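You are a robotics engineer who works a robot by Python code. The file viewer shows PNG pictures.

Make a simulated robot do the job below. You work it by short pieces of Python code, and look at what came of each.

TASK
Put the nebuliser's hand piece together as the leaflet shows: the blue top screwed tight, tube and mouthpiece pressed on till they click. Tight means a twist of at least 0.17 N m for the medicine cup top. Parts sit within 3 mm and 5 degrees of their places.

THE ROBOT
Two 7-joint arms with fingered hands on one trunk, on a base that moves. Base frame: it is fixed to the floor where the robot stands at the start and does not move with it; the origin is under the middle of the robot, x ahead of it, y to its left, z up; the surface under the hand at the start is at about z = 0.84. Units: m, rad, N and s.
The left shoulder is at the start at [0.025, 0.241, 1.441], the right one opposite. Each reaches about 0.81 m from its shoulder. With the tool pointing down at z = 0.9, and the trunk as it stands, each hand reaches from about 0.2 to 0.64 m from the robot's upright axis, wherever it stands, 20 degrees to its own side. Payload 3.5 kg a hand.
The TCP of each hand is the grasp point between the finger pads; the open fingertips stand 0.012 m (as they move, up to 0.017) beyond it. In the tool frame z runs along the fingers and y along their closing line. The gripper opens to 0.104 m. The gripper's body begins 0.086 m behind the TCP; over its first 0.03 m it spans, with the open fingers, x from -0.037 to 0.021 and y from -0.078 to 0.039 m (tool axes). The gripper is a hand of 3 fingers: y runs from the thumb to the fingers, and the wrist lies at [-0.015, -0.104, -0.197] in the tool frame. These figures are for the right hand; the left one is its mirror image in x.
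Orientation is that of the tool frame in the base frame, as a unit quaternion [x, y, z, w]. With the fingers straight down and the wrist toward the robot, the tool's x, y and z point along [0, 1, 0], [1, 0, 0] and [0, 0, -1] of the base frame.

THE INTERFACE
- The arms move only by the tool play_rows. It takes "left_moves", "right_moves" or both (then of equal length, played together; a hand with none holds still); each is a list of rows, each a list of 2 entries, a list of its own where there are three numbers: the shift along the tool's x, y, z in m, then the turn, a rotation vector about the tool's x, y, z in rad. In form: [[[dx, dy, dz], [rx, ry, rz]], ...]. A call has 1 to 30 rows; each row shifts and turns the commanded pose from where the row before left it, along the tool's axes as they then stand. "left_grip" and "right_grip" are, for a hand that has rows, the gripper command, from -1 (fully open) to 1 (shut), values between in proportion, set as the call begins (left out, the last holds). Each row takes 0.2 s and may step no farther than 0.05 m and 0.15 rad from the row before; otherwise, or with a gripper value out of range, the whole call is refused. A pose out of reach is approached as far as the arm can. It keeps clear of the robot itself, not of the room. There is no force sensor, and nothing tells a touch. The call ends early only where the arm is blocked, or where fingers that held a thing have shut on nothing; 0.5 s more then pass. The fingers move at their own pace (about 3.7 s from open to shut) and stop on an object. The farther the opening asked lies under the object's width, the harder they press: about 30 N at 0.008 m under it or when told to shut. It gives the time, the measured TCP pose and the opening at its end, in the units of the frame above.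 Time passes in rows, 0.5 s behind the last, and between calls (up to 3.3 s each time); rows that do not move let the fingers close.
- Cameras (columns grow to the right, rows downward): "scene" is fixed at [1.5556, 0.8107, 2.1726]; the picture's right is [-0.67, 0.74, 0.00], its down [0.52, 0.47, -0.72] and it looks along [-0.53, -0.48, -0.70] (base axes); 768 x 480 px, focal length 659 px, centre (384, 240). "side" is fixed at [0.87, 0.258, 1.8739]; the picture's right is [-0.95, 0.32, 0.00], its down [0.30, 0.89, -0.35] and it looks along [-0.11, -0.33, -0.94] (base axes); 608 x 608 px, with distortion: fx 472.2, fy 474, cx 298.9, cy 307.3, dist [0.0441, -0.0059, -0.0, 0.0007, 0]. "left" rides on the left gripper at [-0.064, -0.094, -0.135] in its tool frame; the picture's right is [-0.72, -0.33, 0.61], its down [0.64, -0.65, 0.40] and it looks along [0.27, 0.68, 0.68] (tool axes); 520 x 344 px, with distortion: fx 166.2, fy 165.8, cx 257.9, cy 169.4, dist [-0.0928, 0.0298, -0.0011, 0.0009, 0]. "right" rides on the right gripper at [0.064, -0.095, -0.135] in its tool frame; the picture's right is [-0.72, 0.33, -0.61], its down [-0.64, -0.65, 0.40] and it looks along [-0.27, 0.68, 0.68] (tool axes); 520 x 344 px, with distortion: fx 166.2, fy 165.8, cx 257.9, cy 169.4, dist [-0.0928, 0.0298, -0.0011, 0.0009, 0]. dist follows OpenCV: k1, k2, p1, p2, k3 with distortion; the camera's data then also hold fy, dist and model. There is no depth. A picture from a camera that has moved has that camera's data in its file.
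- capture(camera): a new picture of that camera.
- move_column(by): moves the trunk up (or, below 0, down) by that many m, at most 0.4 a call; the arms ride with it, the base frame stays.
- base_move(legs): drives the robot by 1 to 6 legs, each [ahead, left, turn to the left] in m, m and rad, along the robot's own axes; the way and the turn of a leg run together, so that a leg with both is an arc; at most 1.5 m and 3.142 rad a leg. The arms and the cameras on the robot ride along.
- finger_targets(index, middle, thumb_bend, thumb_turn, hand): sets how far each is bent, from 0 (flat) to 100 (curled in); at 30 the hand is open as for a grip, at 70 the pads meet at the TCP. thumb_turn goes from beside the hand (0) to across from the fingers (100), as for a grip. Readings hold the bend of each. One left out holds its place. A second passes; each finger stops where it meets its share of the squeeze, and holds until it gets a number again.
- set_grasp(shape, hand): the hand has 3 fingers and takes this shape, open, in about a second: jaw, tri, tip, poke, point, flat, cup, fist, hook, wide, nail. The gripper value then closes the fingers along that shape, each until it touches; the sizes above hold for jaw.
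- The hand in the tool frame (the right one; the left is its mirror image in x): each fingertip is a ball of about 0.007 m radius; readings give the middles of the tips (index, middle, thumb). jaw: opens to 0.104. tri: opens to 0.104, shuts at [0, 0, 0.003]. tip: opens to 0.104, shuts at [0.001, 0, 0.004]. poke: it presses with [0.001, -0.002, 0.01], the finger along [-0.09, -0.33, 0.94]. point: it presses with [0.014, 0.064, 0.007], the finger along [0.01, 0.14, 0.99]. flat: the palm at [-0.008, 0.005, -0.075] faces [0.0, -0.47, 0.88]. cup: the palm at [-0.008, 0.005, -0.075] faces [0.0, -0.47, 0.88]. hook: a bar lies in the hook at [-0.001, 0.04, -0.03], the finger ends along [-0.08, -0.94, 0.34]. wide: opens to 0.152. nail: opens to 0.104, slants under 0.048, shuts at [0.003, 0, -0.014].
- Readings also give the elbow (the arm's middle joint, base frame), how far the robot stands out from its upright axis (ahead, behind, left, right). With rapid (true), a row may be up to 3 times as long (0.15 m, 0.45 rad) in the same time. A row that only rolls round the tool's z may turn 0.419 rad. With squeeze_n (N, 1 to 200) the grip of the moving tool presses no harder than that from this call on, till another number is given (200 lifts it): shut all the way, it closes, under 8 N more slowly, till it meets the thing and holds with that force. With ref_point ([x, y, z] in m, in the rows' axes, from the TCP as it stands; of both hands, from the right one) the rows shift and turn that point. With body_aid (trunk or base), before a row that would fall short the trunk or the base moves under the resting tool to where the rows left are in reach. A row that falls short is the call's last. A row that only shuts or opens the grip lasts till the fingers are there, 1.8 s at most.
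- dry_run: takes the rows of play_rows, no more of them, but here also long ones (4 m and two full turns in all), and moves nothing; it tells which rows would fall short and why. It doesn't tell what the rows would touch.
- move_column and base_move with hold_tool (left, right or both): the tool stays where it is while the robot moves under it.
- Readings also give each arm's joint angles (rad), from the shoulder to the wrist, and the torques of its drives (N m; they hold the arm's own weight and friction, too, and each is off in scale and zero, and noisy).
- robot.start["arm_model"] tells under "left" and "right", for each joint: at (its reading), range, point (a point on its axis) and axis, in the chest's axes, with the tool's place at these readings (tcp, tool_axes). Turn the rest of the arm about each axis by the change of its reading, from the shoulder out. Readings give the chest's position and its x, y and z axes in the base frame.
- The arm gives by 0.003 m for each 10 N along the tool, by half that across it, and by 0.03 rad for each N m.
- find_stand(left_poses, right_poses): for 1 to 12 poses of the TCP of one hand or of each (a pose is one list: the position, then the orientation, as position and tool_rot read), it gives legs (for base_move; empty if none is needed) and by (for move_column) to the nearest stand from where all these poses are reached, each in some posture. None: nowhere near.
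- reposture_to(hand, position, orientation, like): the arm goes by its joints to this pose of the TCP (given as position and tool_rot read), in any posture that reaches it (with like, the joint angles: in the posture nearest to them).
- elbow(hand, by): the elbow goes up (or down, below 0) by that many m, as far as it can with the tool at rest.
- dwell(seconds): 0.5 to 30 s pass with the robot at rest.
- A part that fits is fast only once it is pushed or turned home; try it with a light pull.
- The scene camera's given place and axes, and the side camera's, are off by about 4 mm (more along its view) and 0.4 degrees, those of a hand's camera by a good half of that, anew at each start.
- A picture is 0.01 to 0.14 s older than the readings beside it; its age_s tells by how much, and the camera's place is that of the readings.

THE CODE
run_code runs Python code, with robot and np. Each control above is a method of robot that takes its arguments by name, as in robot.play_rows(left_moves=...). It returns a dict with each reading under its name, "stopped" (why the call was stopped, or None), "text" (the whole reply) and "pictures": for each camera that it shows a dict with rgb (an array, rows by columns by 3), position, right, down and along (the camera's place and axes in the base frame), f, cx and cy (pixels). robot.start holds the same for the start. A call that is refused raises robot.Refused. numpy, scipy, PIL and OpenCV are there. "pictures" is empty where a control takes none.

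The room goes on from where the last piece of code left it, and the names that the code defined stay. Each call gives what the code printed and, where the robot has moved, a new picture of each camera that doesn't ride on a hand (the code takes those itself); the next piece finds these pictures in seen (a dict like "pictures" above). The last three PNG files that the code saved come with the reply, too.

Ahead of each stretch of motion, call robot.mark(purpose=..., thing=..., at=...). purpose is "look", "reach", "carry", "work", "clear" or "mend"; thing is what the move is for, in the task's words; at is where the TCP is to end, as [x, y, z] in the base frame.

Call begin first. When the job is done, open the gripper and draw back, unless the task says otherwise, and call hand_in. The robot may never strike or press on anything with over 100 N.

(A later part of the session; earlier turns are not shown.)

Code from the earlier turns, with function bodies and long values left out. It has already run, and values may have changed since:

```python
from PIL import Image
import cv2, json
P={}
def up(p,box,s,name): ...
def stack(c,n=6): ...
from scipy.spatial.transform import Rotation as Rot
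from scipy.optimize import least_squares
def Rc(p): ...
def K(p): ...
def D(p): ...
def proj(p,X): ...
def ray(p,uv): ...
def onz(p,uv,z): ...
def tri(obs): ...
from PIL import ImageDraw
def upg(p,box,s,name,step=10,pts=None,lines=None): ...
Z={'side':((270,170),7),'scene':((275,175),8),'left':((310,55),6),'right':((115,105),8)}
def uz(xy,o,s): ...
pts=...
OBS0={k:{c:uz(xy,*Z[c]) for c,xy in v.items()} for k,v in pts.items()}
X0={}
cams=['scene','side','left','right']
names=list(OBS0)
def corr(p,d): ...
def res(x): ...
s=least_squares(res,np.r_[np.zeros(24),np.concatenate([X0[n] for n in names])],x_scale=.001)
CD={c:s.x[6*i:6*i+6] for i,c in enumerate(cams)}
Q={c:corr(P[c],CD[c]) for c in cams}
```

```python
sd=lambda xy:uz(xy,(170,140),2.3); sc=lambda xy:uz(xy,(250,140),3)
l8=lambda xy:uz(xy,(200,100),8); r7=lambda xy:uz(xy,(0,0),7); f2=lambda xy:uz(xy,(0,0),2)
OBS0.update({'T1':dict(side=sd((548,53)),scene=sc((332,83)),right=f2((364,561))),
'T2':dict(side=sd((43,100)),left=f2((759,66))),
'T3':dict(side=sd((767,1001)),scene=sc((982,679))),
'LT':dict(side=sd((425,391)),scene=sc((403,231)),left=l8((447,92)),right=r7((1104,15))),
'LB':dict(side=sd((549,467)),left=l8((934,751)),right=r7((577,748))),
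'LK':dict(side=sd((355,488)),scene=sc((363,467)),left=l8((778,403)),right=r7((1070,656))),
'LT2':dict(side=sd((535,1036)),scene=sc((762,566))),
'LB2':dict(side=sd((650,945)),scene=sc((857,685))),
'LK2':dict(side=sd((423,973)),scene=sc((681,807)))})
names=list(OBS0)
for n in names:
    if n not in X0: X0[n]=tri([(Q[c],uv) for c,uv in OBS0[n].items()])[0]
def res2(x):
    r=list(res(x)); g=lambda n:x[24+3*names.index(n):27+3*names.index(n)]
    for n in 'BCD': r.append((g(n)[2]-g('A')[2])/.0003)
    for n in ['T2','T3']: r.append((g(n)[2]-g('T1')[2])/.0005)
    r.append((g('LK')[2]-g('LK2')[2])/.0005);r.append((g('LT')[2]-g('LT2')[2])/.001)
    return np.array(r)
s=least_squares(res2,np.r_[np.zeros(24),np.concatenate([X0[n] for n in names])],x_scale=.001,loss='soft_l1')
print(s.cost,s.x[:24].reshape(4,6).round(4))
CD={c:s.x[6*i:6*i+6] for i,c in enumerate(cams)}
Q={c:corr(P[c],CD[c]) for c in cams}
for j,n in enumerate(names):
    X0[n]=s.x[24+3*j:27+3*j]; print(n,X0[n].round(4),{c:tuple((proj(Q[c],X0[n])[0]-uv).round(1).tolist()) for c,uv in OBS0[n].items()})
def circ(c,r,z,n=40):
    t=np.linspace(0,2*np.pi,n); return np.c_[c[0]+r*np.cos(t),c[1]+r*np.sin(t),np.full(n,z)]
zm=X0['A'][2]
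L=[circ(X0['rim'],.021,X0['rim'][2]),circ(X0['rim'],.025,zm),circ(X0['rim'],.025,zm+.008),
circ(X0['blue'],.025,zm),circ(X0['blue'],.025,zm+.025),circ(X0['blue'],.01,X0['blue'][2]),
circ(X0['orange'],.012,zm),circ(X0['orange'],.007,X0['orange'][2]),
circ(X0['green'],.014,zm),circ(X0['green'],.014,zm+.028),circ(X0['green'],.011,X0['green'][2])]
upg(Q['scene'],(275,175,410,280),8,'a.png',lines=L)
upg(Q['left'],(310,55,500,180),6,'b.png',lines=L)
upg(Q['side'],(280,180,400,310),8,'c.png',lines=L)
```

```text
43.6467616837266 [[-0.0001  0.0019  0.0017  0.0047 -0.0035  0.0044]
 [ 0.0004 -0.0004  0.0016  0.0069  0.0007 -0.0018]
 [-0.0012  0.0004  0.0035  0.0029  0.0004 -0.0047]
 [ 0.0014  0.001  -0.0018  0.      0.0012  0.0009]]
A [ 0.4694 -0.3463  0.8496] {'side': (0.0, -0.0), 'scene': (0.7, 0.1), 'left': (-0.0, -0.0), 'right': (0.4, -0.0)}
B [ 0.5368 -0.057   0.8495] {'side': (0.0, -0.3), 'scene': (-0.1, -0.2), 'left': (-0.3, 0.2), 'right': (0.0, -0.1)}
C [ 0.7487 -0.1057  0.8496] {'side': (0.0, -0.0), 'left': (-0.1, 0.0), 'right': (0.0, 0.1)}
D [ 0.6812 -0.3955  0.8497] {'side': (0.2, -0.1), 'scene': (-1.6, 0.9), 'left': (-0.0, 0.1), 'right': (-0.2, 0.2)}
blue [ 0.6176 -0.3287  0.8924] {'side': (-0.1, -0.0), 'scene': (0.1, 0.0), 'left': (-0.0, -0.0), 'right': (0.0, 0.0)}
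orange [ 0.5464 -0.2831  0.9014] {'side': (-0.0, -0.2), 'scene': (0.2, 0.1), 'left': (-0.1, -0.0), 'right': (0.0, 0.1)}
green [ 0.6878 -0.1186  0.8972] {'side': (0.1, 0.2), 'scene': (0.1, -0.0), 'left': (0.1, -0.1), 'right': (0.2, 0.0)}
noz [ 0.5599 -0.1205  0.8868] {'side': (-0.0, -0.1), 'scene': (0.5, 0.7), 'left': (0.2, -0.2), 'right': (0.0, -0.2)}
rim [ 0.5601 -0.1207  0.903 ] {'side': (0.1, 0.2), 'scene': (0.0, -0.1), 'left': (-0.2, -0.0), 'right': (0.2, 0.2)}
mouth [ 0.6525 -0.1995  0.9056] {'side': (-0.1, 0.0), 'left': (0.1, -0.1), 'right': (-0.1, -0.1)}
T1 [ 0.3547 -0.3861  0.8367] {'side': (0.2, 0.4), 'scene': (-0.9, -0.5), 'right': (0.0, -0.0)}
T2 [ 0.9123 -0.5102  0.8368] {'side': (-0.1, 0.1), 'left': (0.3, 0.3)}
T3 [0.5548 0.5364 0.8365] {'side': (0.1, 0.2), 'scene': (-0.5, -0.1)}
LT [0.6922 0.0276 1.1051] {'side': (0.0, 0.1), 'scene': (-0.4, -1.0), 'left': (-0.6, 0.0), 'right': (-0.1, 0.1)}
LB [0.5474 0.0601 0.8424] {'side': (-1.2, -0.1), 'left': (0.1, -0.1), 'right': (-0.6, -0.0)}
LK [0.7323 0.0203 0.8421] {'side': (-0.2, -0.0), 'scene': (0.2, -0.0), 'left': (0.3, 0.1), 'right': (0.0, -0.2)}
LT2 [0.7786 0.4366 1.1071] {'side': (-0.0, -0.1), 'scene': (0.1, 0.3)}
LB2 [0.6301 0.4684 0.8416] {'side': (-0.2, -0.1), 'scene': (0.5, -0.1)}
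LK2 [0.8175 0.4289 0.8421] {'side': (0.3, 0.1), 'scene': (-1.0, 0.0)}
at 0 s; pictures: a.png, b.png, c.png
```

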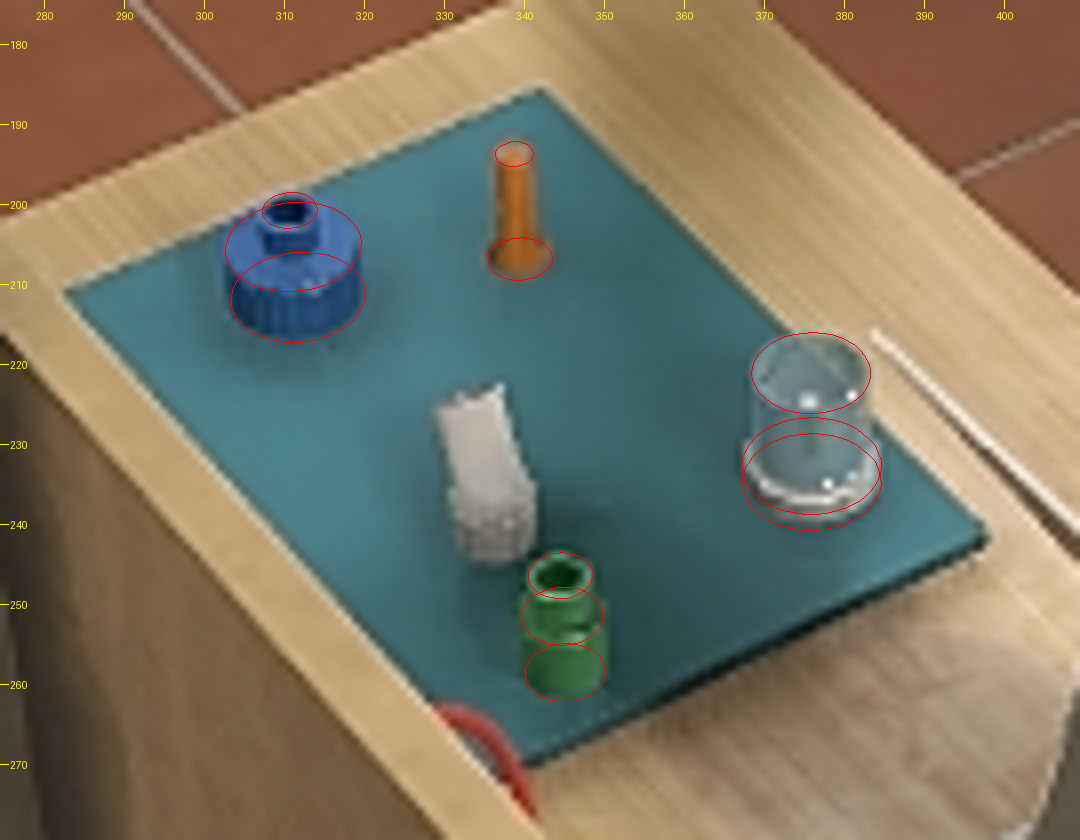

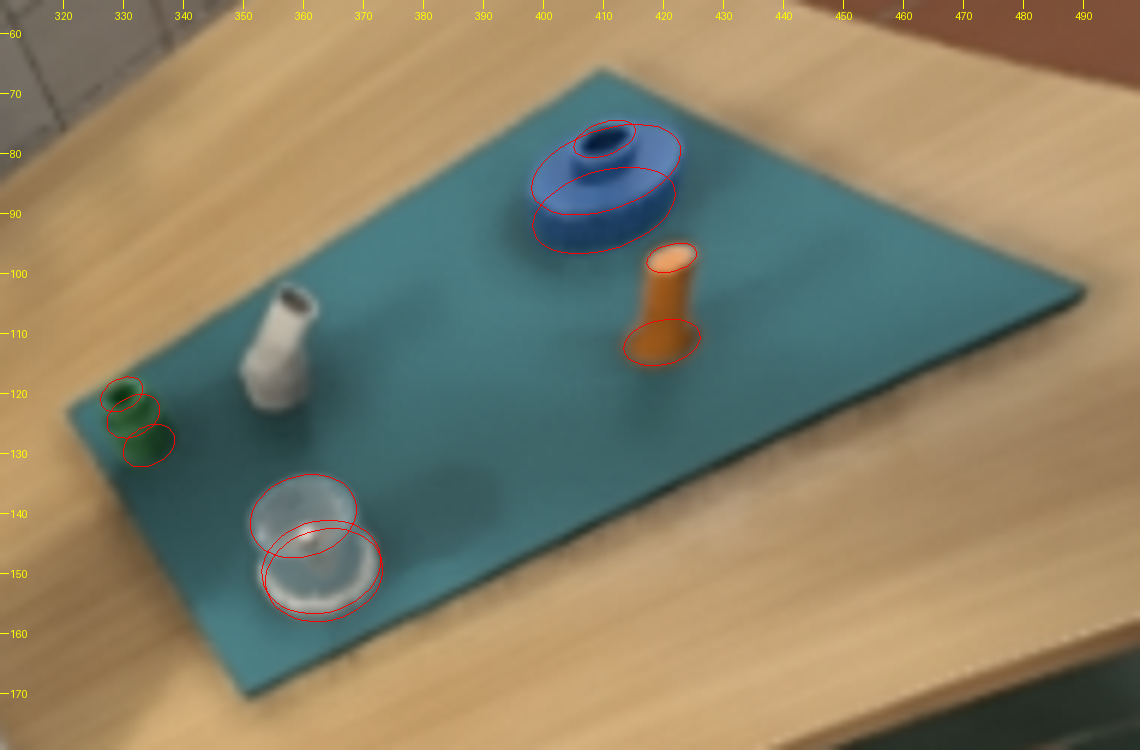

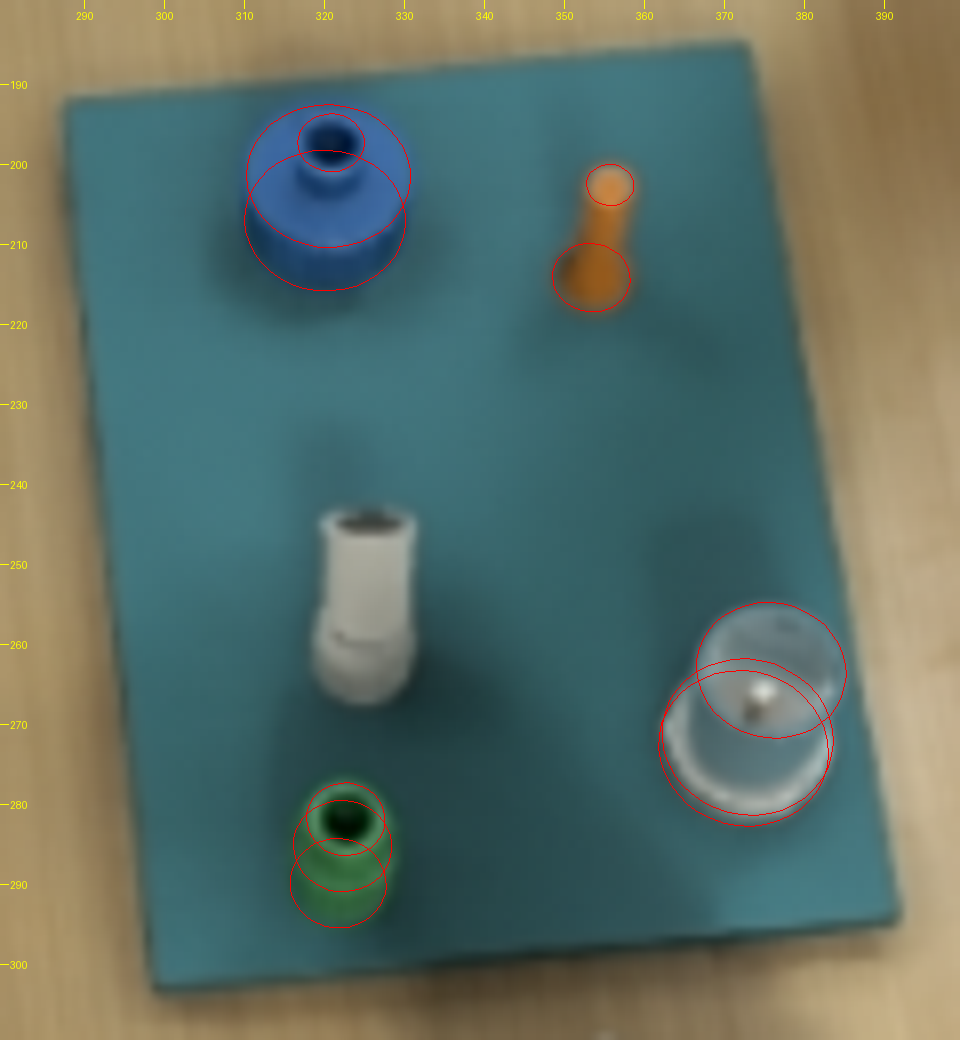

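```python
ST=dict(robot.start)
def pose(h,r=None):
    r=r or ST; return np.array(r[h+'_position'],float),Rot.from_quat(r[h+'_tool_rot']).as_matrix()
def tips(h,r=None):
    r=r or ST; p,R=pose(h,r); return p+np.array(r[h+'_fingertips'])@R.T
def mont(ims,name,cols=2):
    w=max(i.width for i in ims);h=max(i.height for i in ims);n=len(ims)
    M=Image.new('RGB',(w*cols,h*((n+cols-1)//cols)))
    for k,i in enumerate(ims): M.paste(i,((k%cols)*w,(k//cols)*h))
    M.save(name)
tt=np.r_[tips('left'),tips('right')]
mont([upg(Q['side'],(380,0,550,125),4,None,20,pts=tt),upg(Q['side'],(480,180,608,300),4,None,20,pts=tt),upg(Q['scene'],(320,0,430,120),4.2,None,20,pts=tt),upg(Q['scene'],(440,40,560,165),4,None,20,pts=tt)],'a.png')
upg(Q['left'],(150,110,330,290),5,'b.png',20,pts=tips('left'))
upg(Q['right'],(190,110,370,290),5,'c.png',20,pts=tips('right'))
AM=robot.start['arm_model']
def fk(h,q):
    m=AM[h];R=np.eye(3);t=np.zeros(3);ps=[];ax=[]
    for i in range(7):
        a=np.array(m['axis'][i]);a=a/np.linalg.norm(a);p=np.array(m['point'][i])
        ps.append(R@p+t);ax.append(R@a)
        Ri=Rot.from_rotvec(a*(q[i]-m['at'][i])).as_matrix()
        t=R@(p-Ri@p)+t;R=R@Ri
    return R@np.array(m['tcp'])+t,R@np.array(m['tool_axes']).T,np.array(ps),np.array(ax)
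for h in ['left','right']:
    p,R,ps,ax=fk(h,np.zeros(7));print(h,p.round(3),R.T.round(2),ps.round(3),ax.round(2),sep='\n')
```

```text
left
[-0.015  0.225 -0.8  ]
[[ 0.   1.  -0. ]
 [ 0.8 -0.  -0.6]
 [-0.6 -0.  -0.8]]
[[ 0.02   0.174  0.   ]
 [ 0.02   0.24   0.   ]
 [ 0.02   0.24  -0.09 ]
 [ 0.049  0.24  -0.302]
 [ 0.02   0.24  -0.391]
 [ 0.02   0.24  -0.58 ]
 [ 0.02   0.24  -0.635]]
[[ 0. -1.  0.]
 [ 1.  0.  0.]
 [-0.  0.  1.]
 [ 0. -1.  0.]
 [ 0.  0.  1.]
 [ 0. -1. -0.]
 [ 0. -0.  1.]]
right
[-0.015 -0.225 -0.8  ]
[[ 0.   1.  -0. ]
 [ 0.8 -0.  -0.6]
 [-0.6 -0.  -0.8]]
[[ 0.02  -0.174  0.   ]
 [ 0.02  -0.24   0.   ]
 [ 0.02  -0.241 -0.091]
 [ 0.049 -0.241 -0.302]
 [ 0.02  -0.241 -0.391]
 [ 0.02  -0.24  -0.58 ]
 [ 0.02  -0.24  -0.635]]
[[ 0. -1.  0.]
 [-1.  0. -0.]
 [ 0.  0. -1.]
 [ 0. -1.  0.]
 [ 0. -0. -1.]
 [-0. -1.  0.]
 [ 0. -0. -1.]]
at 0 s; pictures: a.png, b.png, c.png
```

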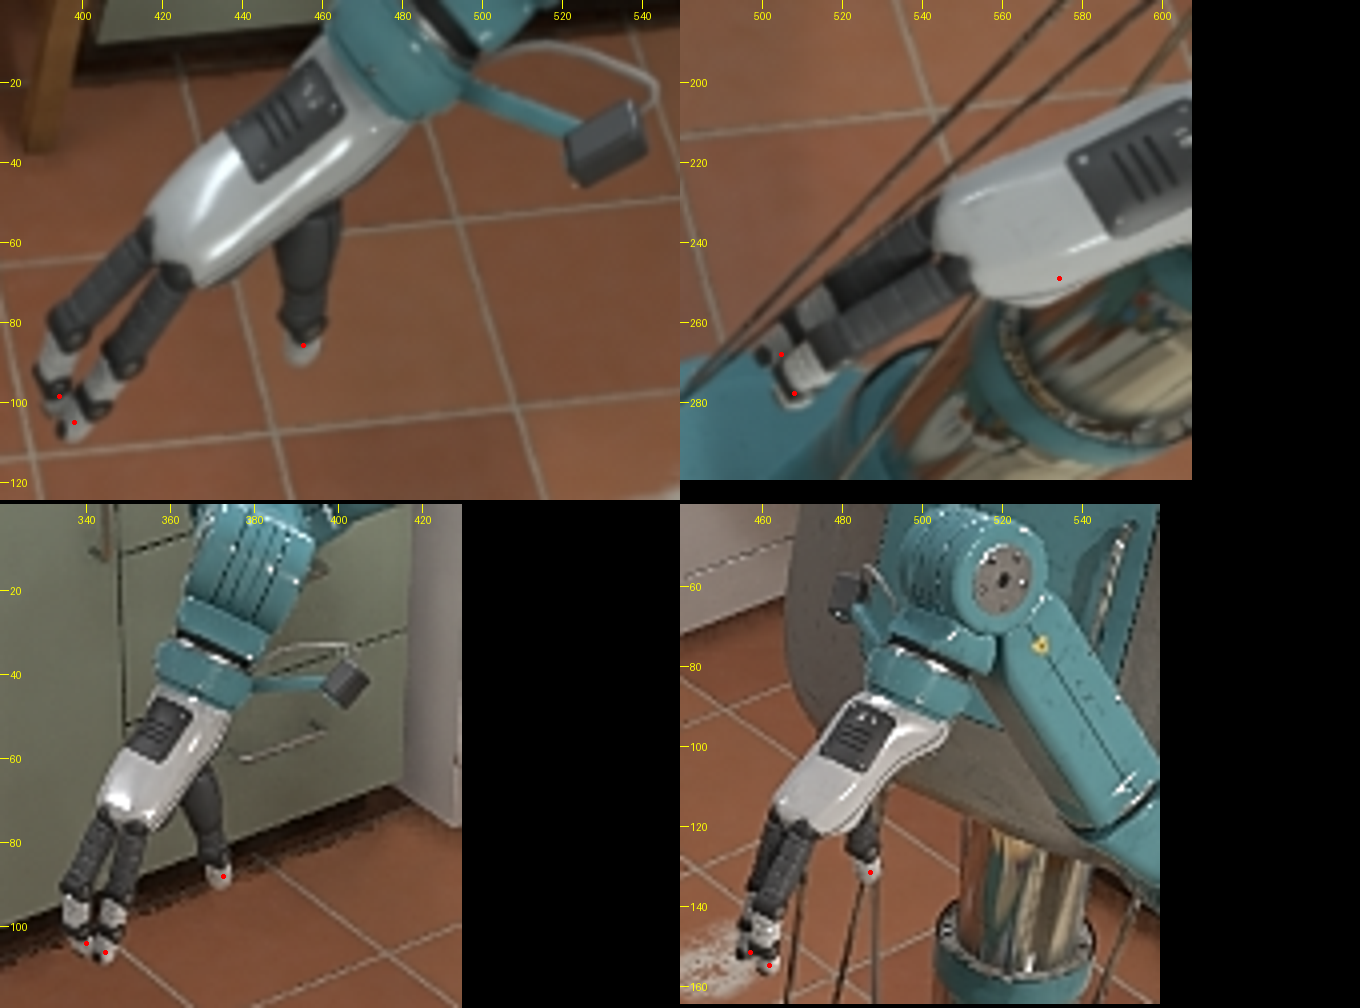

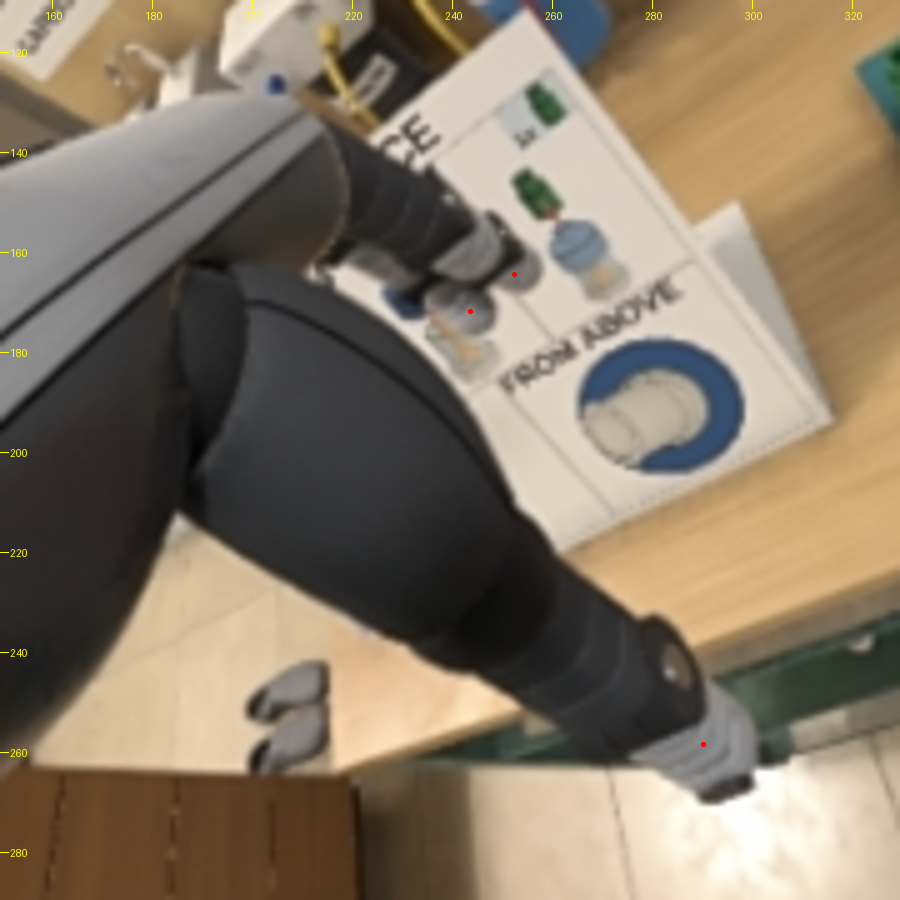

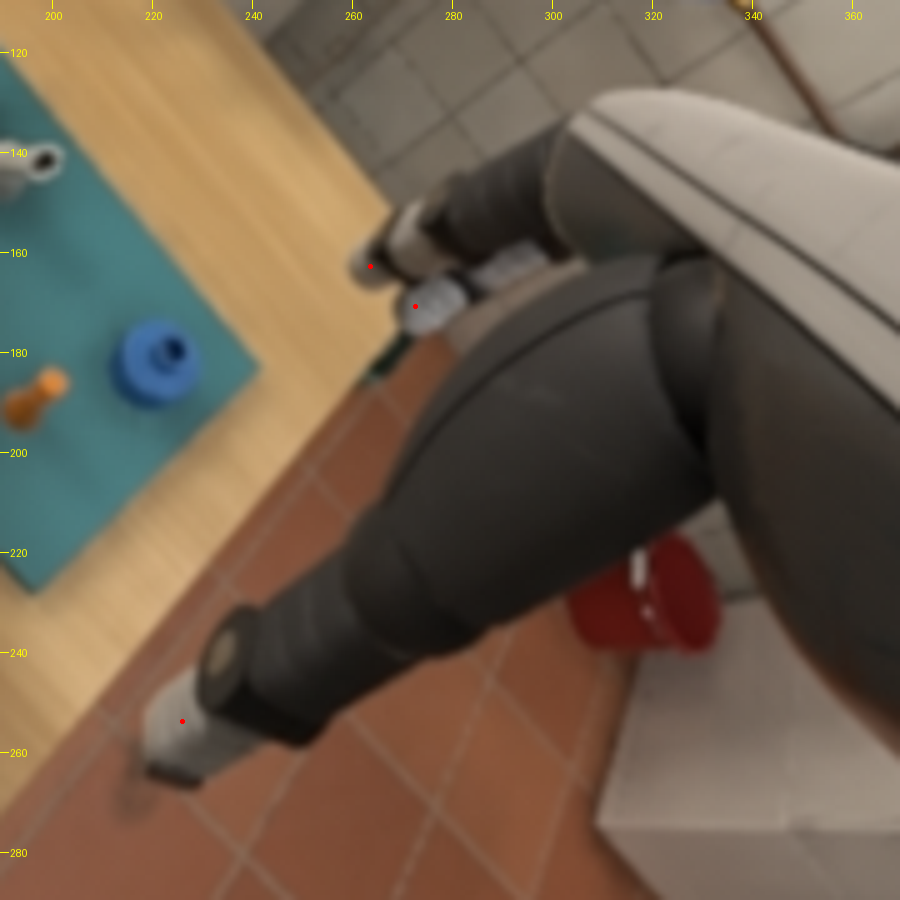

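```python
def Rdown(psi):
    a=np.radians(psi); y=np.array([np.cos(a),np.sin(a),0]); z=np.array([0,0,-1.]); return np.c_[np.cross(y,z),y,z]
def Rside(az,tilt):
    a=np.radians(az);t=np.radians(tilt)
    z=np.array([np.cos(a)*np.cos(t),np.sin(a)*np.cos(t),-np.sin(t)]); y=np.array([-np.sin(a),np.cos(a),0]); return np.c_[np.cross(y,z),y,z]
def ik(h,p,R,cp,cR,q0,w=.01,qn=None):
    lo,hi=np.array(AM[h]['range']).T
    pl=cR.T@(p-cp);Rl=cR.T@R
    qn=q0 if qn is None else qn
    def f(q):
        a,b,_,_=fk(h,q); return np.r_[(a-pl)*5,Rot.from_matrix(b@Rl.T).as_rotvec(),w*(q-qn)]
    s=least_squares(f,np.clip(q0,lo+.051,hi-.051),bounds=(lo+.05,hi-.05),max_nfev=40)
    a,b,ps,_=fk(h,s.x); return s.x,np.linalg.norm(f(s.x)[:6]),cp+cR@ps[3]
cup=np.array([.560,-.1206])
for (bx,by,dz) in [(.10,-.05,-.10),(.12,-.06,-.15)]:
    cp=np.array([bx+.006,by,1.4424+dz]);cR=np.array(ST['chest axes']).T
    print('stand',bx,by,dz)
    for sg in (1,-1):
        q=np.array(AM['right']['at'])
        for psi in range(20,220 if sg>0 else -120,20*sg):
            q,e,el=ik('right',np.r_[cup,.905],Rdown(psi),cp,cR,q); print(psi,q.round(2),round(e,3),el.round(2))
            if e>.02:break
    for n,z in [('orange',.9),('blue',.87),('green',.87),('mouth',.87)]:
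        for psi in (0,30,70):
            q,e,el=ik('right',np.r_[X0[n][:2],z],Rdown(psi),cp,cR,np.array(AM['right']['at'])); print(n,psi,q.round(2),round(e,3),el.round(2))
    for az in (-30,-45,-60):
        q,e,el=ik('left',np.r_[cup,.872],Rside(az,15),cp,cR,np.array(AM['left']['at'])); print('L',az,q.round(2),round(e,3),el.round(2))
```

```text
stand 0.1 -0.05 -0.1
20 [ 0.49  0.36 -0.9   1.66  0.25 -1.14  0.58] 0.0 [ 0.28 -0.37  1.09]
40 [ 0.58  0.44 -0.95  1.6   0.59 -0.98  0.19] 0.0 [ 0.29 -0.4   1.11]
60 [ 0.66  0.45 -0.97  1.48  0.96 -0.94 -0.33] 0.0 [ 0.31 -0.4   1.13]
80 [ 0.73  0.39 -0.96  1.3   1.25 -1.06 -0.86] 0.0 [ 0.33 -0.38  1.14]
100 [ 0.82  0.29 -0.96  1.06  1.41 -1.25 -1.3 ] 0.0 [ 0.35 -0.35  1.15]
120 [ 0.94  0.15 -0.99  0.75  1.47 -1.45 -1.71] 0.0 [ 0.38 -0.31  1.17]
140 [ 1.1  -0.11 -1.04  0.21  1.44 -1.58 -2.23] 0.015 [ 0.4  -0.23  1.22]
160 [ 1.12 -0.16 -1.12  0.2   1.37 -1.67 -2.48] 0.08 [ 0.39 -0.22  1.22]
20 [ 0.49  0.36 -0.9   1.66  0.25 -1.14  0.58] 0.0 [ 0.28 -0.37  1.09]
0 [ 0.44  0.24 -0.86  1.65 -0.02 -1.33  0.89] 0.0 [ 0.27 -0.34  1.08]
-20 [ 0.43  0.1  -0.83  1.57 -0.22 -1.51  1.15] 0.0 [ 0.26 -0.3   1.07]
-40 [ 0.45 -0.04 -0.79  1.43 -0.37 -1.68  1.4 ] 0.0 [ 0.27 -0.26  1.08]
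-60 [ 0.5  -0.17 -0.71  1.23 -0.45 -1.8   1.66] 0.0 [ 0.28 -0.22  1.09]
-80 [ 0.6  -0.29 -0.6   0.97 -0.48 -1.89  1.94] 0.0 [ 0.3  -0.19  1.12]
-100 [ 0.8  -0.35 -0.59  0.62 -0.27 -1.92  2.32] 0.0 [ 0.34 -0.17  1.16]
orange 0 [ 0.29  0.66 -0.67  1.83  0.24 -1.12  0.78] 0.0 [ 0.21 -0.46  1.11]
orange 30 [ 0.36  0.78 -0.71  1.73  0.74 -0.86  0.11] 0.0 [ 0.22 -0.49  1.13]
orange 70 [ 0.44  0.62 -0.51  1.42  1.26 -1.19 -1.02] 0.0 [ 0.25 -0.45  1.12]
blue 0 [ 0.45  0.59 -0.66  1.42  0.39 -0.9   0.57] 0.0 [ 0.26 -0.44  1.12]
blue 30 [ 0.51  0.62 -0.63  1.26  0.97 -0.81 -0.33] 0.0 [ 0.27 -0.45  1.13]
blue 70 [ 0.72  0.4  -0.38  0.73  1.21 -1.25 -1.46] 0.001 [ 0.33 -0.4   1.14]
green 0 [ 0.79  0.01 -0.86  0.81  0.13 -0.89  0.78] 0.001 [ 0.35 -0.27  1.14]
green 30 [ 0.82  0.06 -0.8   0.73  0.65 -0.72 -0.09] 0.001 [ 0.36 -0.29  1.15]
green 70 [ 1.04 -0.04 -0.9   0.21  1.49 -0.84 -1.38] 0.1 [ 0.39 -0.26  1.2 ]
mouth 0 [ 0.61  0.28 -0.8   1.21  0.19 -0.99  0.72] 0.0 [ 0.31 -0.35  1.11]
mouth 30 [ 0.66  0.35 -0.79  1.12  0.72 -0.81 -0.07] 0.0 [ 0.32 -0.37  1.12]
mouth 70 [ 0.86  0.14 -0.45  0.54  1.09 -1.1  -1.35] 0.002 [ 0.37 -0.32  1.16]
L -30 [ 0.05 -0.31 -0.65  1.07 -1.57 -0.81  2.95] 0.193 [0.16 0.08 1.06]
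L -45 [ 0.03 -0.35 -0.36  0.91  0.7   0.5   0.5 ] 0.001 [0.16 0.08 1.06]
L -60 [ 0.05 -0.22 -0.39  1.01  0.22  0.25  1.01] 0.001 [0.16 0.11 1.05]
stand 0.12 -0.06 -0.15
20 [ 0.52  0.38 -0.91  1.85  0.27 -1.32  0.64] 0.0 [ 0.3  -0.39  1.05]
40 [ 0.59  0.46 -0.93  1.8   0.57 -1.15  0.28] 0.0 [ 0.31 -0.41  1.07]
60 [ 0.67  0.49 -0.94  1.69  0.91 -1.08 -0.18] 0.0 [ 0.33 -0.42  1.08]
80 [ 0.74  0.45 -0.94  1.53  1.2  -1.15 -0.67] 0.0 [ 0.35 -0.41  1.09]
100 [ 0.82  0.36 -0.94  1.33  1.39 -1.31 -1.09] 0.0 [ 0.37 -0.39  1.1 ]
120 [ 0.92  0.26 -0.98  1.1   1.47 -1.5  -1.47] 0.0 [ 0.39 -0.35  1.12]
140 [ 1.02  0.12 -1.04  0.85  1.49 -1.67 -1.84] 0.0 [ 0.41 -0.31  1.14]
160 [ 1.12 -0.04 -1.13  0.56  1.45 -1.8  -2.23] 0.0 [ 0.42 -0.26  1.17]
180 [ 1.2  -0.24 -1.24  0.21  1.36 -1.87 -2.68] 0.009 [ 0.41 -0.2   1.19]
200 [ 1.21 -0.3  -1.39  0.22  1.32 -1.9  -2.95] 0.018 [ 0.41 -0.18  1.19]
20 [ 0.52  0.38 -0.91  1.85  0.27 -1.32  0.64] 0.0 [ 0.3  -0.39  1.05]
0 [ 0.48  0.26 -0.89  1.83  0.02 -1.52  0.92] 0.0 [ 0.3  -0.36  1.03]
-20 [ 0.47  0.12 -0.88  1.75 -0.18 -1.71  1.16] 0.0 [ 0.3  -0.32  1.03]
-40 [ 0.48 -0.01 -0.85  1.61 -0.32 -1.88  1.39] 0.0 [ 0.3  -0.27  1.03]
-60 [ 0.45 -0.22 -0.67  1.43 -0.57 -1.96  1.53] 0.0 [ 0.29 -0.22  1.04]
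-80 [ 0.46 -0.35 -0.5   1.27 -0.72 -1.96  1.74] 0.079 [ 0.29 -0.18  1.05]
orange 0 [ 0.3   0.71 -0.66  2.03  0.28 -1.3   0.83] 0.0 [ 0.24 -0.48  1.07]
orange 30 [ 0.35  0.84 -0.66  1.94  0.73 -1.    0.22] 0.0 [ 0.24 -0.51  1.1 ]
orange 70 [ 0.43  0.71 -0.51  1.66  1.27 -1.23 -0.83] 0.0 [ 0.26 -0.49  1.08]
blue 0 [ 0.42  0.67 -0.64  1.67  0.4  -1.08  0.64] 0.0 [ 0.27 -0.47  1.07]
blue 30 [ 0.48  0.73 -0.63  1.53  0.91 -0.91 -0.13] 0.0 [ 0.27 -0.49  1.09]
blue 70 [ 0.61  0.54 -0.44  1.14  1.27 -1.3  -1.19] 0.001 [ 0.32 -0.45  1.09]
green 0 [ 0.75  0.09 -0.88  1.14  0.14 -1.14  0.81] 0.0 [ 0.36 -0.31  1.08]
green 30 [ 0.78  0.18 -0.85  1.11  0.57 -0.93  0.12] 0.0 [ 0.37 -0.33  1.09]
green 70 [ 0.93  0.01 -0.56  0.59  1.02 -1.09 -1.11] 0.002 [ 0.4  -0.29  1.13]
mouth 0 [ 0.6   0.34 -0.8   1.47  0.21 -1.19  0.76] 0.0 [ 0.32 -0.38  1.06]
mouth 30 [ 0.65  0.43 -0.79  1.4   0.66 -0.97  0.1 ] 0.0 [ 0.33 -0.41  1.08]
mouth 70 [ 0.75  0.29 -0.6   1.02  1.13 -1.19 -1.02] 0.001 [ 0.36 -0.37  1.09]
L -30 [-0.02 -0.24 -0.75  1.25 -1.56 -0.91  2.95] 0.08 [0.16 0.09 1.  ]
L -45 [-0.04 -0.12 -0.71  1.35 -1.55 -0.6   2.95] 0.028 [0.15 0.13 0.99]
L -60 [-0.13 -0.22 -0.36  1.39  0.24  0.02  0.91] 0.001 [0.13 0.1  1.  ]
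at 0 s; pictures: none, as the robot has not moved
```

```python
cR=np.array(ST['chest axes']).T
for (bx,by,dz) in [(.12,-.09,-.13),(.12,-.09,-.20)]:
    cp=np.array([bx+.006,by,1.4424+dz]);print(bx,by,dz)
    for az in (-40,-55,-70,-85):
      for q0 in ([.1,.2,-.7,1.4,-.8,-.6,2.],[.1,.1,-.7,1.4,1.,.6,.3]):
        q,e,el=ik('left',np.r_[cup,.872],Rside(az,17),cp,cR,np.array(q0)); print('L',az,q.round(2),round(e,3),el.round(2))
    for psi in (0,30,50):
        q,e,el=ik('right',np.r_[X0['green'][:2],.87],Rdown(psi),cp,cR,np.array(AM['right']['at'])); print('green',psi,q.round(2),round(e,3),el.round(2))
    for z in (.905,.97):
      for psi in (-40,-20,0,30,120):
        q,e,el=ik('right',np.r_[cup,z],Rdown(psi),cp,cR,np.array(AM['right']['at'])); print('cup',z,psi,q.round(2),round(e,3),el.round(2))
qq=lambda R:Rot.from_matrix(R).as_quat().tolist()
print(robot.find_stand(left_poses=[[*cup,.872,*qq(Rside(-50,17))]],right_poses=[[*cup,.905,*qq(Rdown(110))],[*cup,.905,*qq(Rdown(-30))],[*X0['green'][:2],.87,*qq(Rdown(30))],[*X0['blue'][:2],.87,*qq(Rdown(30))]])['text'])
```

```text
0.12 -0.09 -0.13
L -40 [-0.07 -0.12 -0.66  1.34 -1.56 -0.64  2.95] 0.039 [0.14 0.1  1.01]
L -40 [-0.12 -0.22 -0.51  1.29  1.27  0.52 -0.02] 0.0 [0.13 0.07 1.02]
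L -55 [-0.06 -0.01 -0.6   1.39 -1.54 -0.31  2.95] 0.01 [0.15 0.13 1.01]
L -55 [-0.14 -0.17 -0.37  1.38  1.08  0.12  0.12] 0.0 [0.13 0.09 1.02]
L -70 [ 0.01  0.08 -0.56  1.37 -0.67  0.01  2.13] 0.0 [0.17 0.16 1.01]
L -70 [ 0.03  0.1  -0.59  1.37  1.11  0.02  0.38] 0.0 [0.17 0.17 1.01]
L -85 [ 0.26  0.29 -0.85  1.27 -0.55  0.15  2.3 ] 0.0 [0.24 0.22 1.03]
L -85 [ 0.47  0.4  -1.25  1.27  1.08  0.24  0.97] 0.0 [0.28 0.24 1.06]
green 0 [ 0.77 -0.01 -0.9   0.98  0.09 -1.06  0.86] 0.0 [ 0.37 -0.31  1.1 ]
green 30 [ 0.79  0.08 -0.87  0.97  0.53 -0.86  0.13] 0.0 [ 0.37 -0.33  1.11]
green 50 [ 0.84  0.04 -0.75  0.79  0.85 -0.87 -0.52] 0.001 [ 0.38 -0.32  1.12]
cup 0.905 -40 [ 0.57 -0.03 -1.    1.47 -0.2  -1.85  1.57] 0.0 [ 0.32 -0.3   1.07]
cup 0.905 -20 [ 0.53  0.09 -1.    1.63 -0.15 -1.68  1.29] 0.0 [ 0.31 -0.33  1.06]
cup 0.905 0 [ 0.51  0.19 -0.98  1.72 -0.02 -1.48  0.99] 0.0 [ 0.3  -0.37  1.06]
cup 0.905 30 [ 0.54  0.33 -0.94  1.74  0.34 -1.2   0.48] 0.0 [ 0.31 -0.41  1.07]
cup 0.905 120 [ 0.81  0.07 -0.73  0.99  1.19 -1.59 -1.54] 0.001 [ 0.38 -0.33  1.12]
cup 0.97 -40 [ 1.06  0.12 -1.45  1.61  0.47 -1.96  2.  ] 0.001 [ 0.41 -0.34  1.16]
cup 0.97 -20 [ 0.69  0.12 -1.06  1.76  0.01 -1.87  1.33] 0.0 [ 0.35 -0.34  1.09]
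cup 0.97 0 [ 0.62  0.2  -0.96  1.86  0.08 -1.67  0.98] 0.0 [ 0.33 -0.37  1.07]
cup 0.97 30 [ 0.64  0.34 -0.92  1.88  0.42 -1.38  0.51] 0.0 [ 0.33 -0.41  1.09]
cup 0.97 120 [ 0.87  0.12 -0.72  1.16  1.25 -1.7  -1.38] 0.001 [ 0.39 -0.35  1.13]
0.12 -0.09 -0.2
L -40 [-0.04 -0.03 -0.79  1.6  -1.28 -0.79  2.7 ] 0.0 [0.15 0.12 0.94]
L -40 [-0.12 -0.11 -0.68  1.6   1.78  0.67 -0.48] 0.0 [0.13 0.1  0.94]
L -55 [-0.11  0.   -0.59  1.69 -0.92 -0.39  2.28] 0.0 [0.13 0.13 0.94]
L -55 [ 0.14  0.25 -0.96  1.69  2.16  0.69 -0.44] 0.001 [0.2  0.2  0.95]
L -70 [ 0.1   0.28 -0.77  1.68 -0.52 -0.3   2.19] 0.0 [0.19 0.21 0.95]
L -70 [-0.12 -0.09 -0.32  1.68  0.65 -0.34  0.58] 0.0 [0.13 0.11 0.94]
L -85 [ 0.38  0.47 -1.04  1.59 -0.35 -0.11  2.32] 0.0 [0.26 0.27 0.99]
L -85 [ 0.16  0.29 -0.67  1.59  1.05 -0.26  0.64] 0.0 [0.21 0.22 0.95]
green 0 [ 0.83  0.05 -0.89  1.21  0.16 -1.28  0.84] 0.0 [ 0.38 -0.32  1.05]
green 30 [ 0.86  0.16 -0.9   1.19  0.58 -1.06  0.23] 0.0 [ 0.38 -0.36  1.06]
green 50 [ 0.88  0.12 -0.78  1.05  0.84 -1.05 -0.33] 0.001 [ 0.39 -0.35  1.06]
cup 0.905 -40 [ 1.09  0.12 -1.46  1.62  0.5  -1.96  2.02] 0.001 [ 0.41 -0.34  1.1 ]
cup 0.905 -20 [ 0.67  0.1  -1.01  1.77 -0.03 -1.88  1.29] 0.0 [ 0.34 -0.34  1.01]
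cup 0.905 0 [ 0.63  0.2  -0.96  1.87  0.09 -1.68  0.98] 0.0 [ 0.33 -0.37  1.01]
cup 0.905 30 [ 0.65  0.34 -0.92  1.89  0.43 -1.39  0.52] 0.0 [ 0.33 -0.41  1.02]
cup 0.905 120 [ 0.87  0.12 -0.72  1.17  1.26 -1.7  -1.37] 0.001 [ 0.39 -0.35  1.06]
cup 0.97 -40 [ 1.37  0.14 -1.58  1.7   0.83 -1.96  2.16] 0.001 [ 0.44 -0.34  1.18]
cup 0.97 -20 [ 1.08  0.22 -1.29  1.85  0.45 -1.96  1.63] 0.001 [ 0.41 -0.37  1.1 ]
cup 0.97 0 [ 0.8   0.21 -0.99  1.95  0.25 -1.84  1.05] 0.001 [ 0.37 -0.37  1.04]
cup 0.97 30 [ 0.78  0.33 -0.88  1.97  0.53 -1.56  0.56] 0.0 [ 0.36 -0.41  1.04]
cup 0.97 120 [ 0.96  0.13 -0.68  1.27  1.32 -1.81 -1.23] 0.001 [ 0.4  -0.35  1.08]
legs: [[0.075, -0.075, 0.0]]
by: -0.3
at 0 s; pictures: scene, side
```

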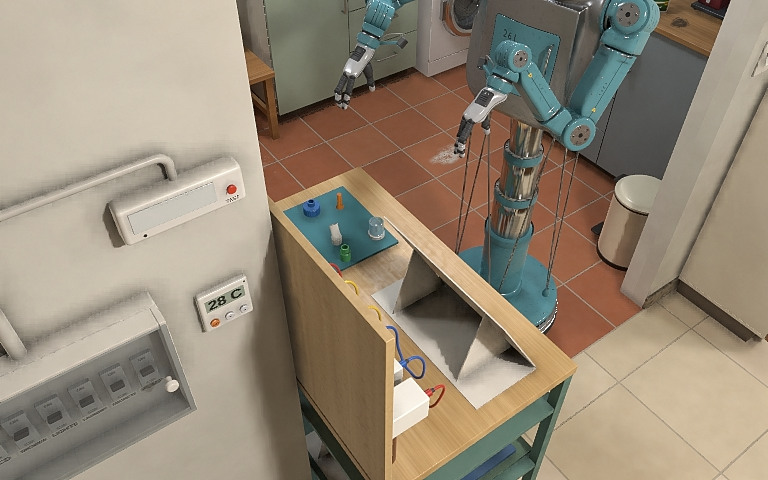

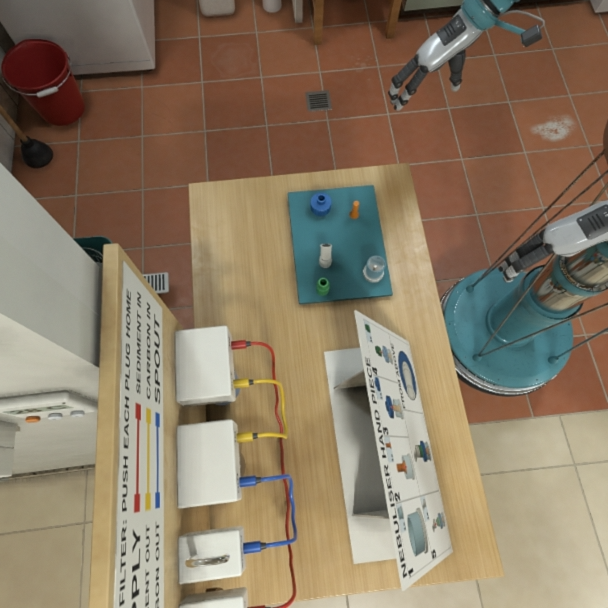

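```python
LOG=[]
def show(r,hs=('left','right')):
    global ST
    ST={**ST,**{k:v for k,v in r.items() if k not in('pictures',)}}; LOG.append(dict(ST))
    print('t',r.get('time'),'stopped',r.get('stopped'),'base',r.get('robot x, y, heading'),'chest',r.get('chest position'))
    for h in hs:
        print(' ',h,r[h+'_position'],r[h+'_tool_rot'],'w',r[h+'_grip_width'],'\n    tips',r[h+'_fingertips'],r[h+'_bend'],'\n    q',r[h+'_joint angles'],'tau',r[h+'_joint torques'])
VIEWS=[dict(P,st=dict(robot.start))]
def snap(cs=('scene','side','left','right'),n=4):
    V={}
    for c in cs:
        ims=[]
        for i in range(n if c in('left','right') else 2):
            p=robot.capture(camera=c)['pictures'][c]; ims.append(p['rgb'].astype(float))
        p=dict(p); p['rgb']=np.clip(np.mean(ims,axis=0)+.5,0,255).astype(np.uint8); V[c]=p
    V['st']=dict(ST); VIEWS.append(V); return V
robot.mark(purpose='reach',thing='nebuliser parts',at=[.537,-.401,.968])
r=robot.base_move(legs=[[.11,-.09,0]]); show(r); V=snap()
if not r['stopped']:
    r=robot.move_column(by=-.20); show(r); print(r['text']); V=snap()
up(V['left'],(0,0,520,344),2,'a.png');up(V['right'],(0,0,520,344),2,'b.png')
for V_ in VIEWS:
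    for h in('left','right'):
        p,R=pose(h,V_['st']); print(h,(R.T@(V_[h]['position']-p)).round(4),(Rc(V_[h])@R).round(4).tolist())
```

```text
t 1.9 stopped None base [0.11, -0.09, -0.001] chest [0.1128, -0.0877, 1.4413]
  left [0.5115, -0.0188, 1.1905] [0.707, 0.707, 0.0, 0.001] w 0.1037 
    tips [[-0.0055, 0.0577, 0.0031], [0.0106, 0.0598, 0.0041], [0.0001, -0.0589, 0.0011]] [30.0, 30.0, 30.0, 97.0] 
    q [0.436, -0.031, -0.588, 2.176, -0.164, -2.002, 0.503] tau [8.75, -2.61, 1.64, 3.31, -0.32, 0.6, 0.04]
  right [0.5356, -0.3982, 1.1677] [0.707, 0.707, -0.001, 0.001] w 0.1037 
    tips [[0.0057, 0.0585, 0.0033], [-0.0111, 0.0591, 0.0035], [0.0006, -0.0589, 0.002]] [30.0, 30.0, 30.0, 97.0] 
    q [0.382, 1.023, -0.403, 2.183, 0.717, -1.388, 0.733] tau [5.59, 11.01, 4.31, 1.82, -0.48, 0.6, -0.04]
t 4.9 stopped None base [0.1101, -0.0901, -0.001] chest [0.145, -0.0869, 1.2415]
  left [0.5153, -0.0204, 0.9834] [0.707, 0.707, -0.004, -0.005] w 0.1037 
    tips [[-0.0055, 0.0577, 0.0031], [0.0106, 0.0598, 0.0041], [0.0001, -0.0589, 0.0011]] [30.0, 30.0, 30.0, 97.0] 
    q [0.377, -0.155, -0.55, 2.262, -0.344, -2.004, 0.335] tau [6.95, -3.18, 0.55, 3.01, -0.18, 0.69, 0.04]
  right [0.537, -0.3982, 0.969] [0.707, 0.707, 0.0, 0.0] w 0.1037 
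    tips [[0.0057, 0.0585, 0.0033], [-0.0111, 0.0591, 0.0035], [0.0006, -0.0589, 0.002]] [30.0, 30.0, 30.0, 97.0] 
    q [0.311, 1.049, -0.271, 2.302, 0.71, -1.412, 0.756] tau [4.61, 10.58, 3.95, 1.34, -0.5, 0.67, -0.1]
time: 4.9
left_position: [0.5153, -0.0204, 0.9834]
left_tool_rot: [0.707, 0.707, -0.004, -0.005]
left_grip_width: 0.1037
left_shape: jaw
left_bend: [30.0, 30.0, 30.0, 97.0]
left_fingertips: [[-0.0055, 0.0577, 0.0031], [0.0106, 0.0598, 0.0041], [0.0001, -0.0589, 0.0011]]
left_joint angles: [0.377, -0.155, -0.55, 2.262, -0.344, -2.004, 0.335]
left_joint torques: [6.95, -3.18, 0.55, 3.01, -0.18, 0.69, 0.04]
left_elbow: [0.2691, 0.0888, 0.9644]
right_position: [0.537, -0.3982, 0.969]
right_tool_rot: [0.707, 0.707, 0.0, 0.0]
right_grip_width: 0.1037
right_shape: jaw
right_bend: [30.0, 30.0, 30.0, 97.0]
right_fingertips: [[0.0057, 0.0585, 0.0033], [-0.0111, 0.0591, 0.0035], [0.0006, -0.0589, 0.002]]
right_joint angles: [0.311, 1.049, -0.271, 2.302, 0.71, -1.412, 0.756]
right_joint torques: [4.61, 10.58, 3.95, 1.34, -0.5, 0.67, -0.1]
right_elbow: [0.2271, -0.5872, 1.0899]
trunk travel left (down, up): [-0.335, 0.419]
robot x, y, heading: [0.1101, -0.0901, -0.001]
stands out: [0.504, 0.24, 0.301, 0.576]
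chest position: [0.145, -0.0869, 1.2415]
chest axes: [[0.9949, 0.0, -0.1009], [0.0, 1.0, 0.0], [0.1009, 0.0, 0.9949]]
left [-0.0657 -0.0949 -0.1349] [[-0.7176, -0.3276, 0.6146], [0.6423, -0.6524, 0.4023], [0.2691, 0.6834, 0.6786]]
right [ 0.0643 -0.0949 -0.1326] [[-0.7174, 0.3264, -0.6154], [-0.6424, -0.6517, 0.4032], [-0.2695, 0.6846, 0.6773]]
left [-0.0658 -0.0941 -0.1337] [[-0.7191, -0.3277, 0.6128], [0.6408, -0.6538, 0.4024], [0.2687, 0.6821, 0.6801]]
right [ 0.0636 -0.0938 -0.1343] [[-0.7198, 0.3261, -0.6129], [-0.6406, -0.6523, 0.4052], [-0.2676, 0.6843, 0.6784]]
left [-0.0657 -0.0941 -0.1327] [[-0.7205, -0.3247, 0.6127], [0.6393, -0.6533, 0.4056], [0.2685, 0.684, 0.6783]]
right [ 0.0632 -0.097  -0.1317] [[-0.7188, 0.3266, -0.6138], [-0.6413, -0.6525, 0.4038], [-0.2686, 0.6838, 0.6784]]
at 5 s; pictures: scene, side, a.png, b.png
```

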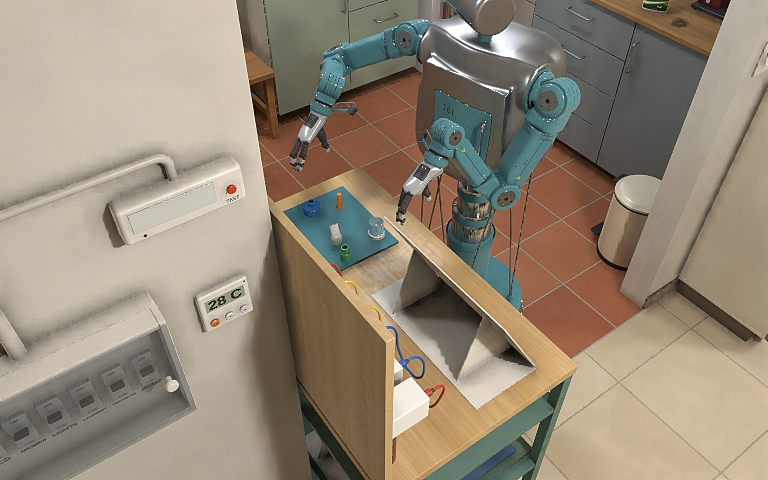

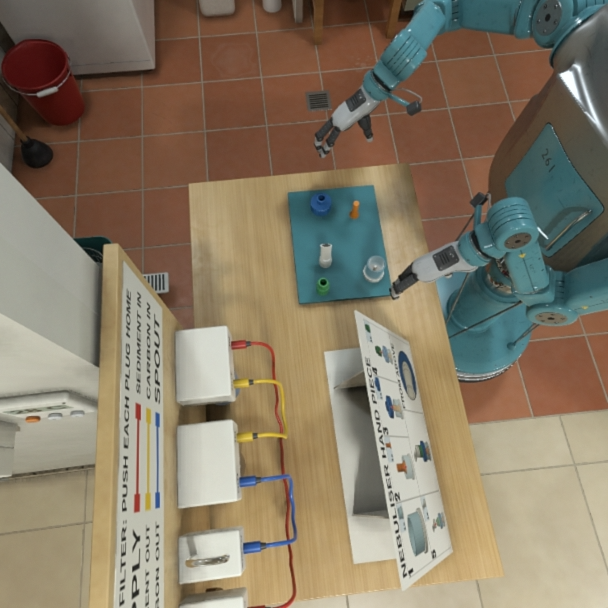

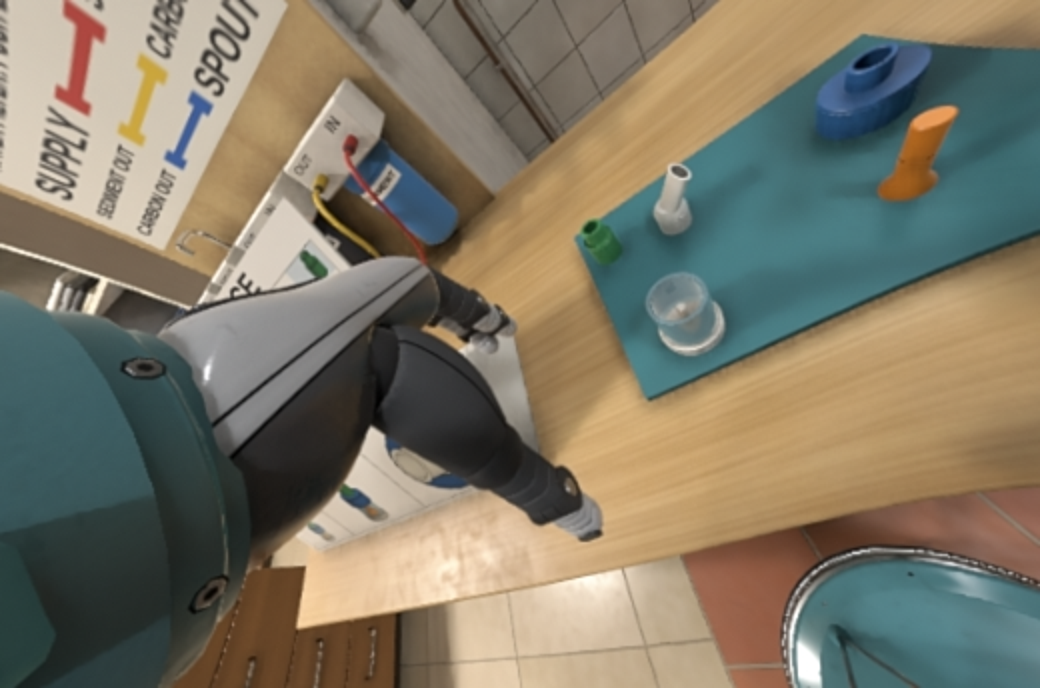

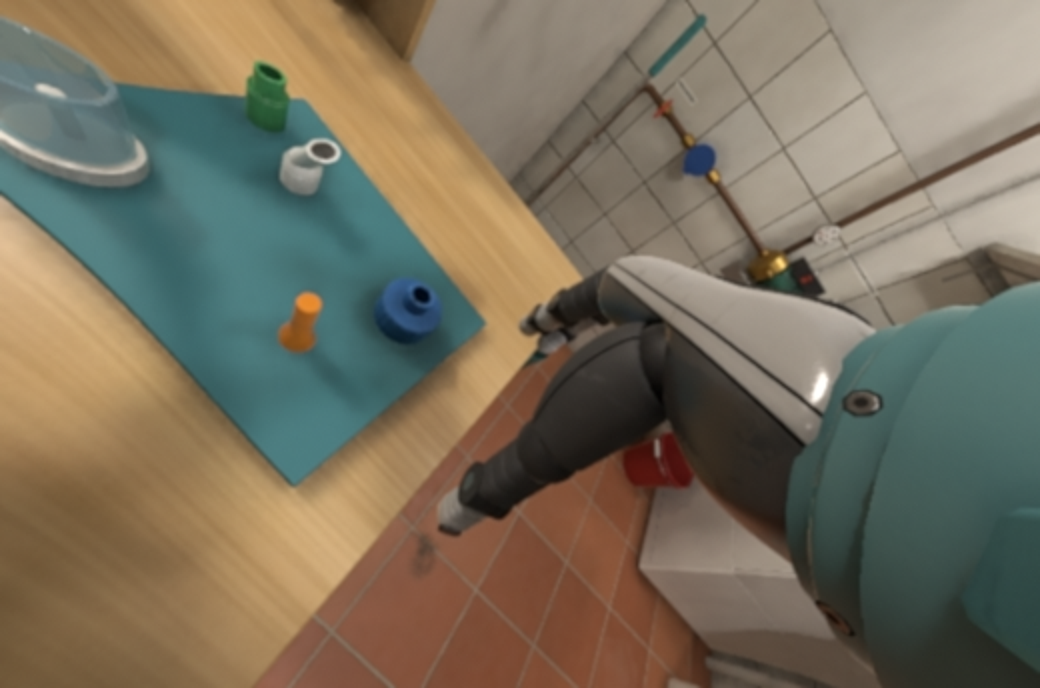

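```python
V=VIEWS[2]
upg(V['left'],(280,70,380,205),8,'a.png')
upg(V['left'],(395,5,495,110),9,'b.png')
upg(V['right'],(110,20,250,250),5,'c.png')
```

```text
at 5 s; pictures: a.png, b.png, c.png
```

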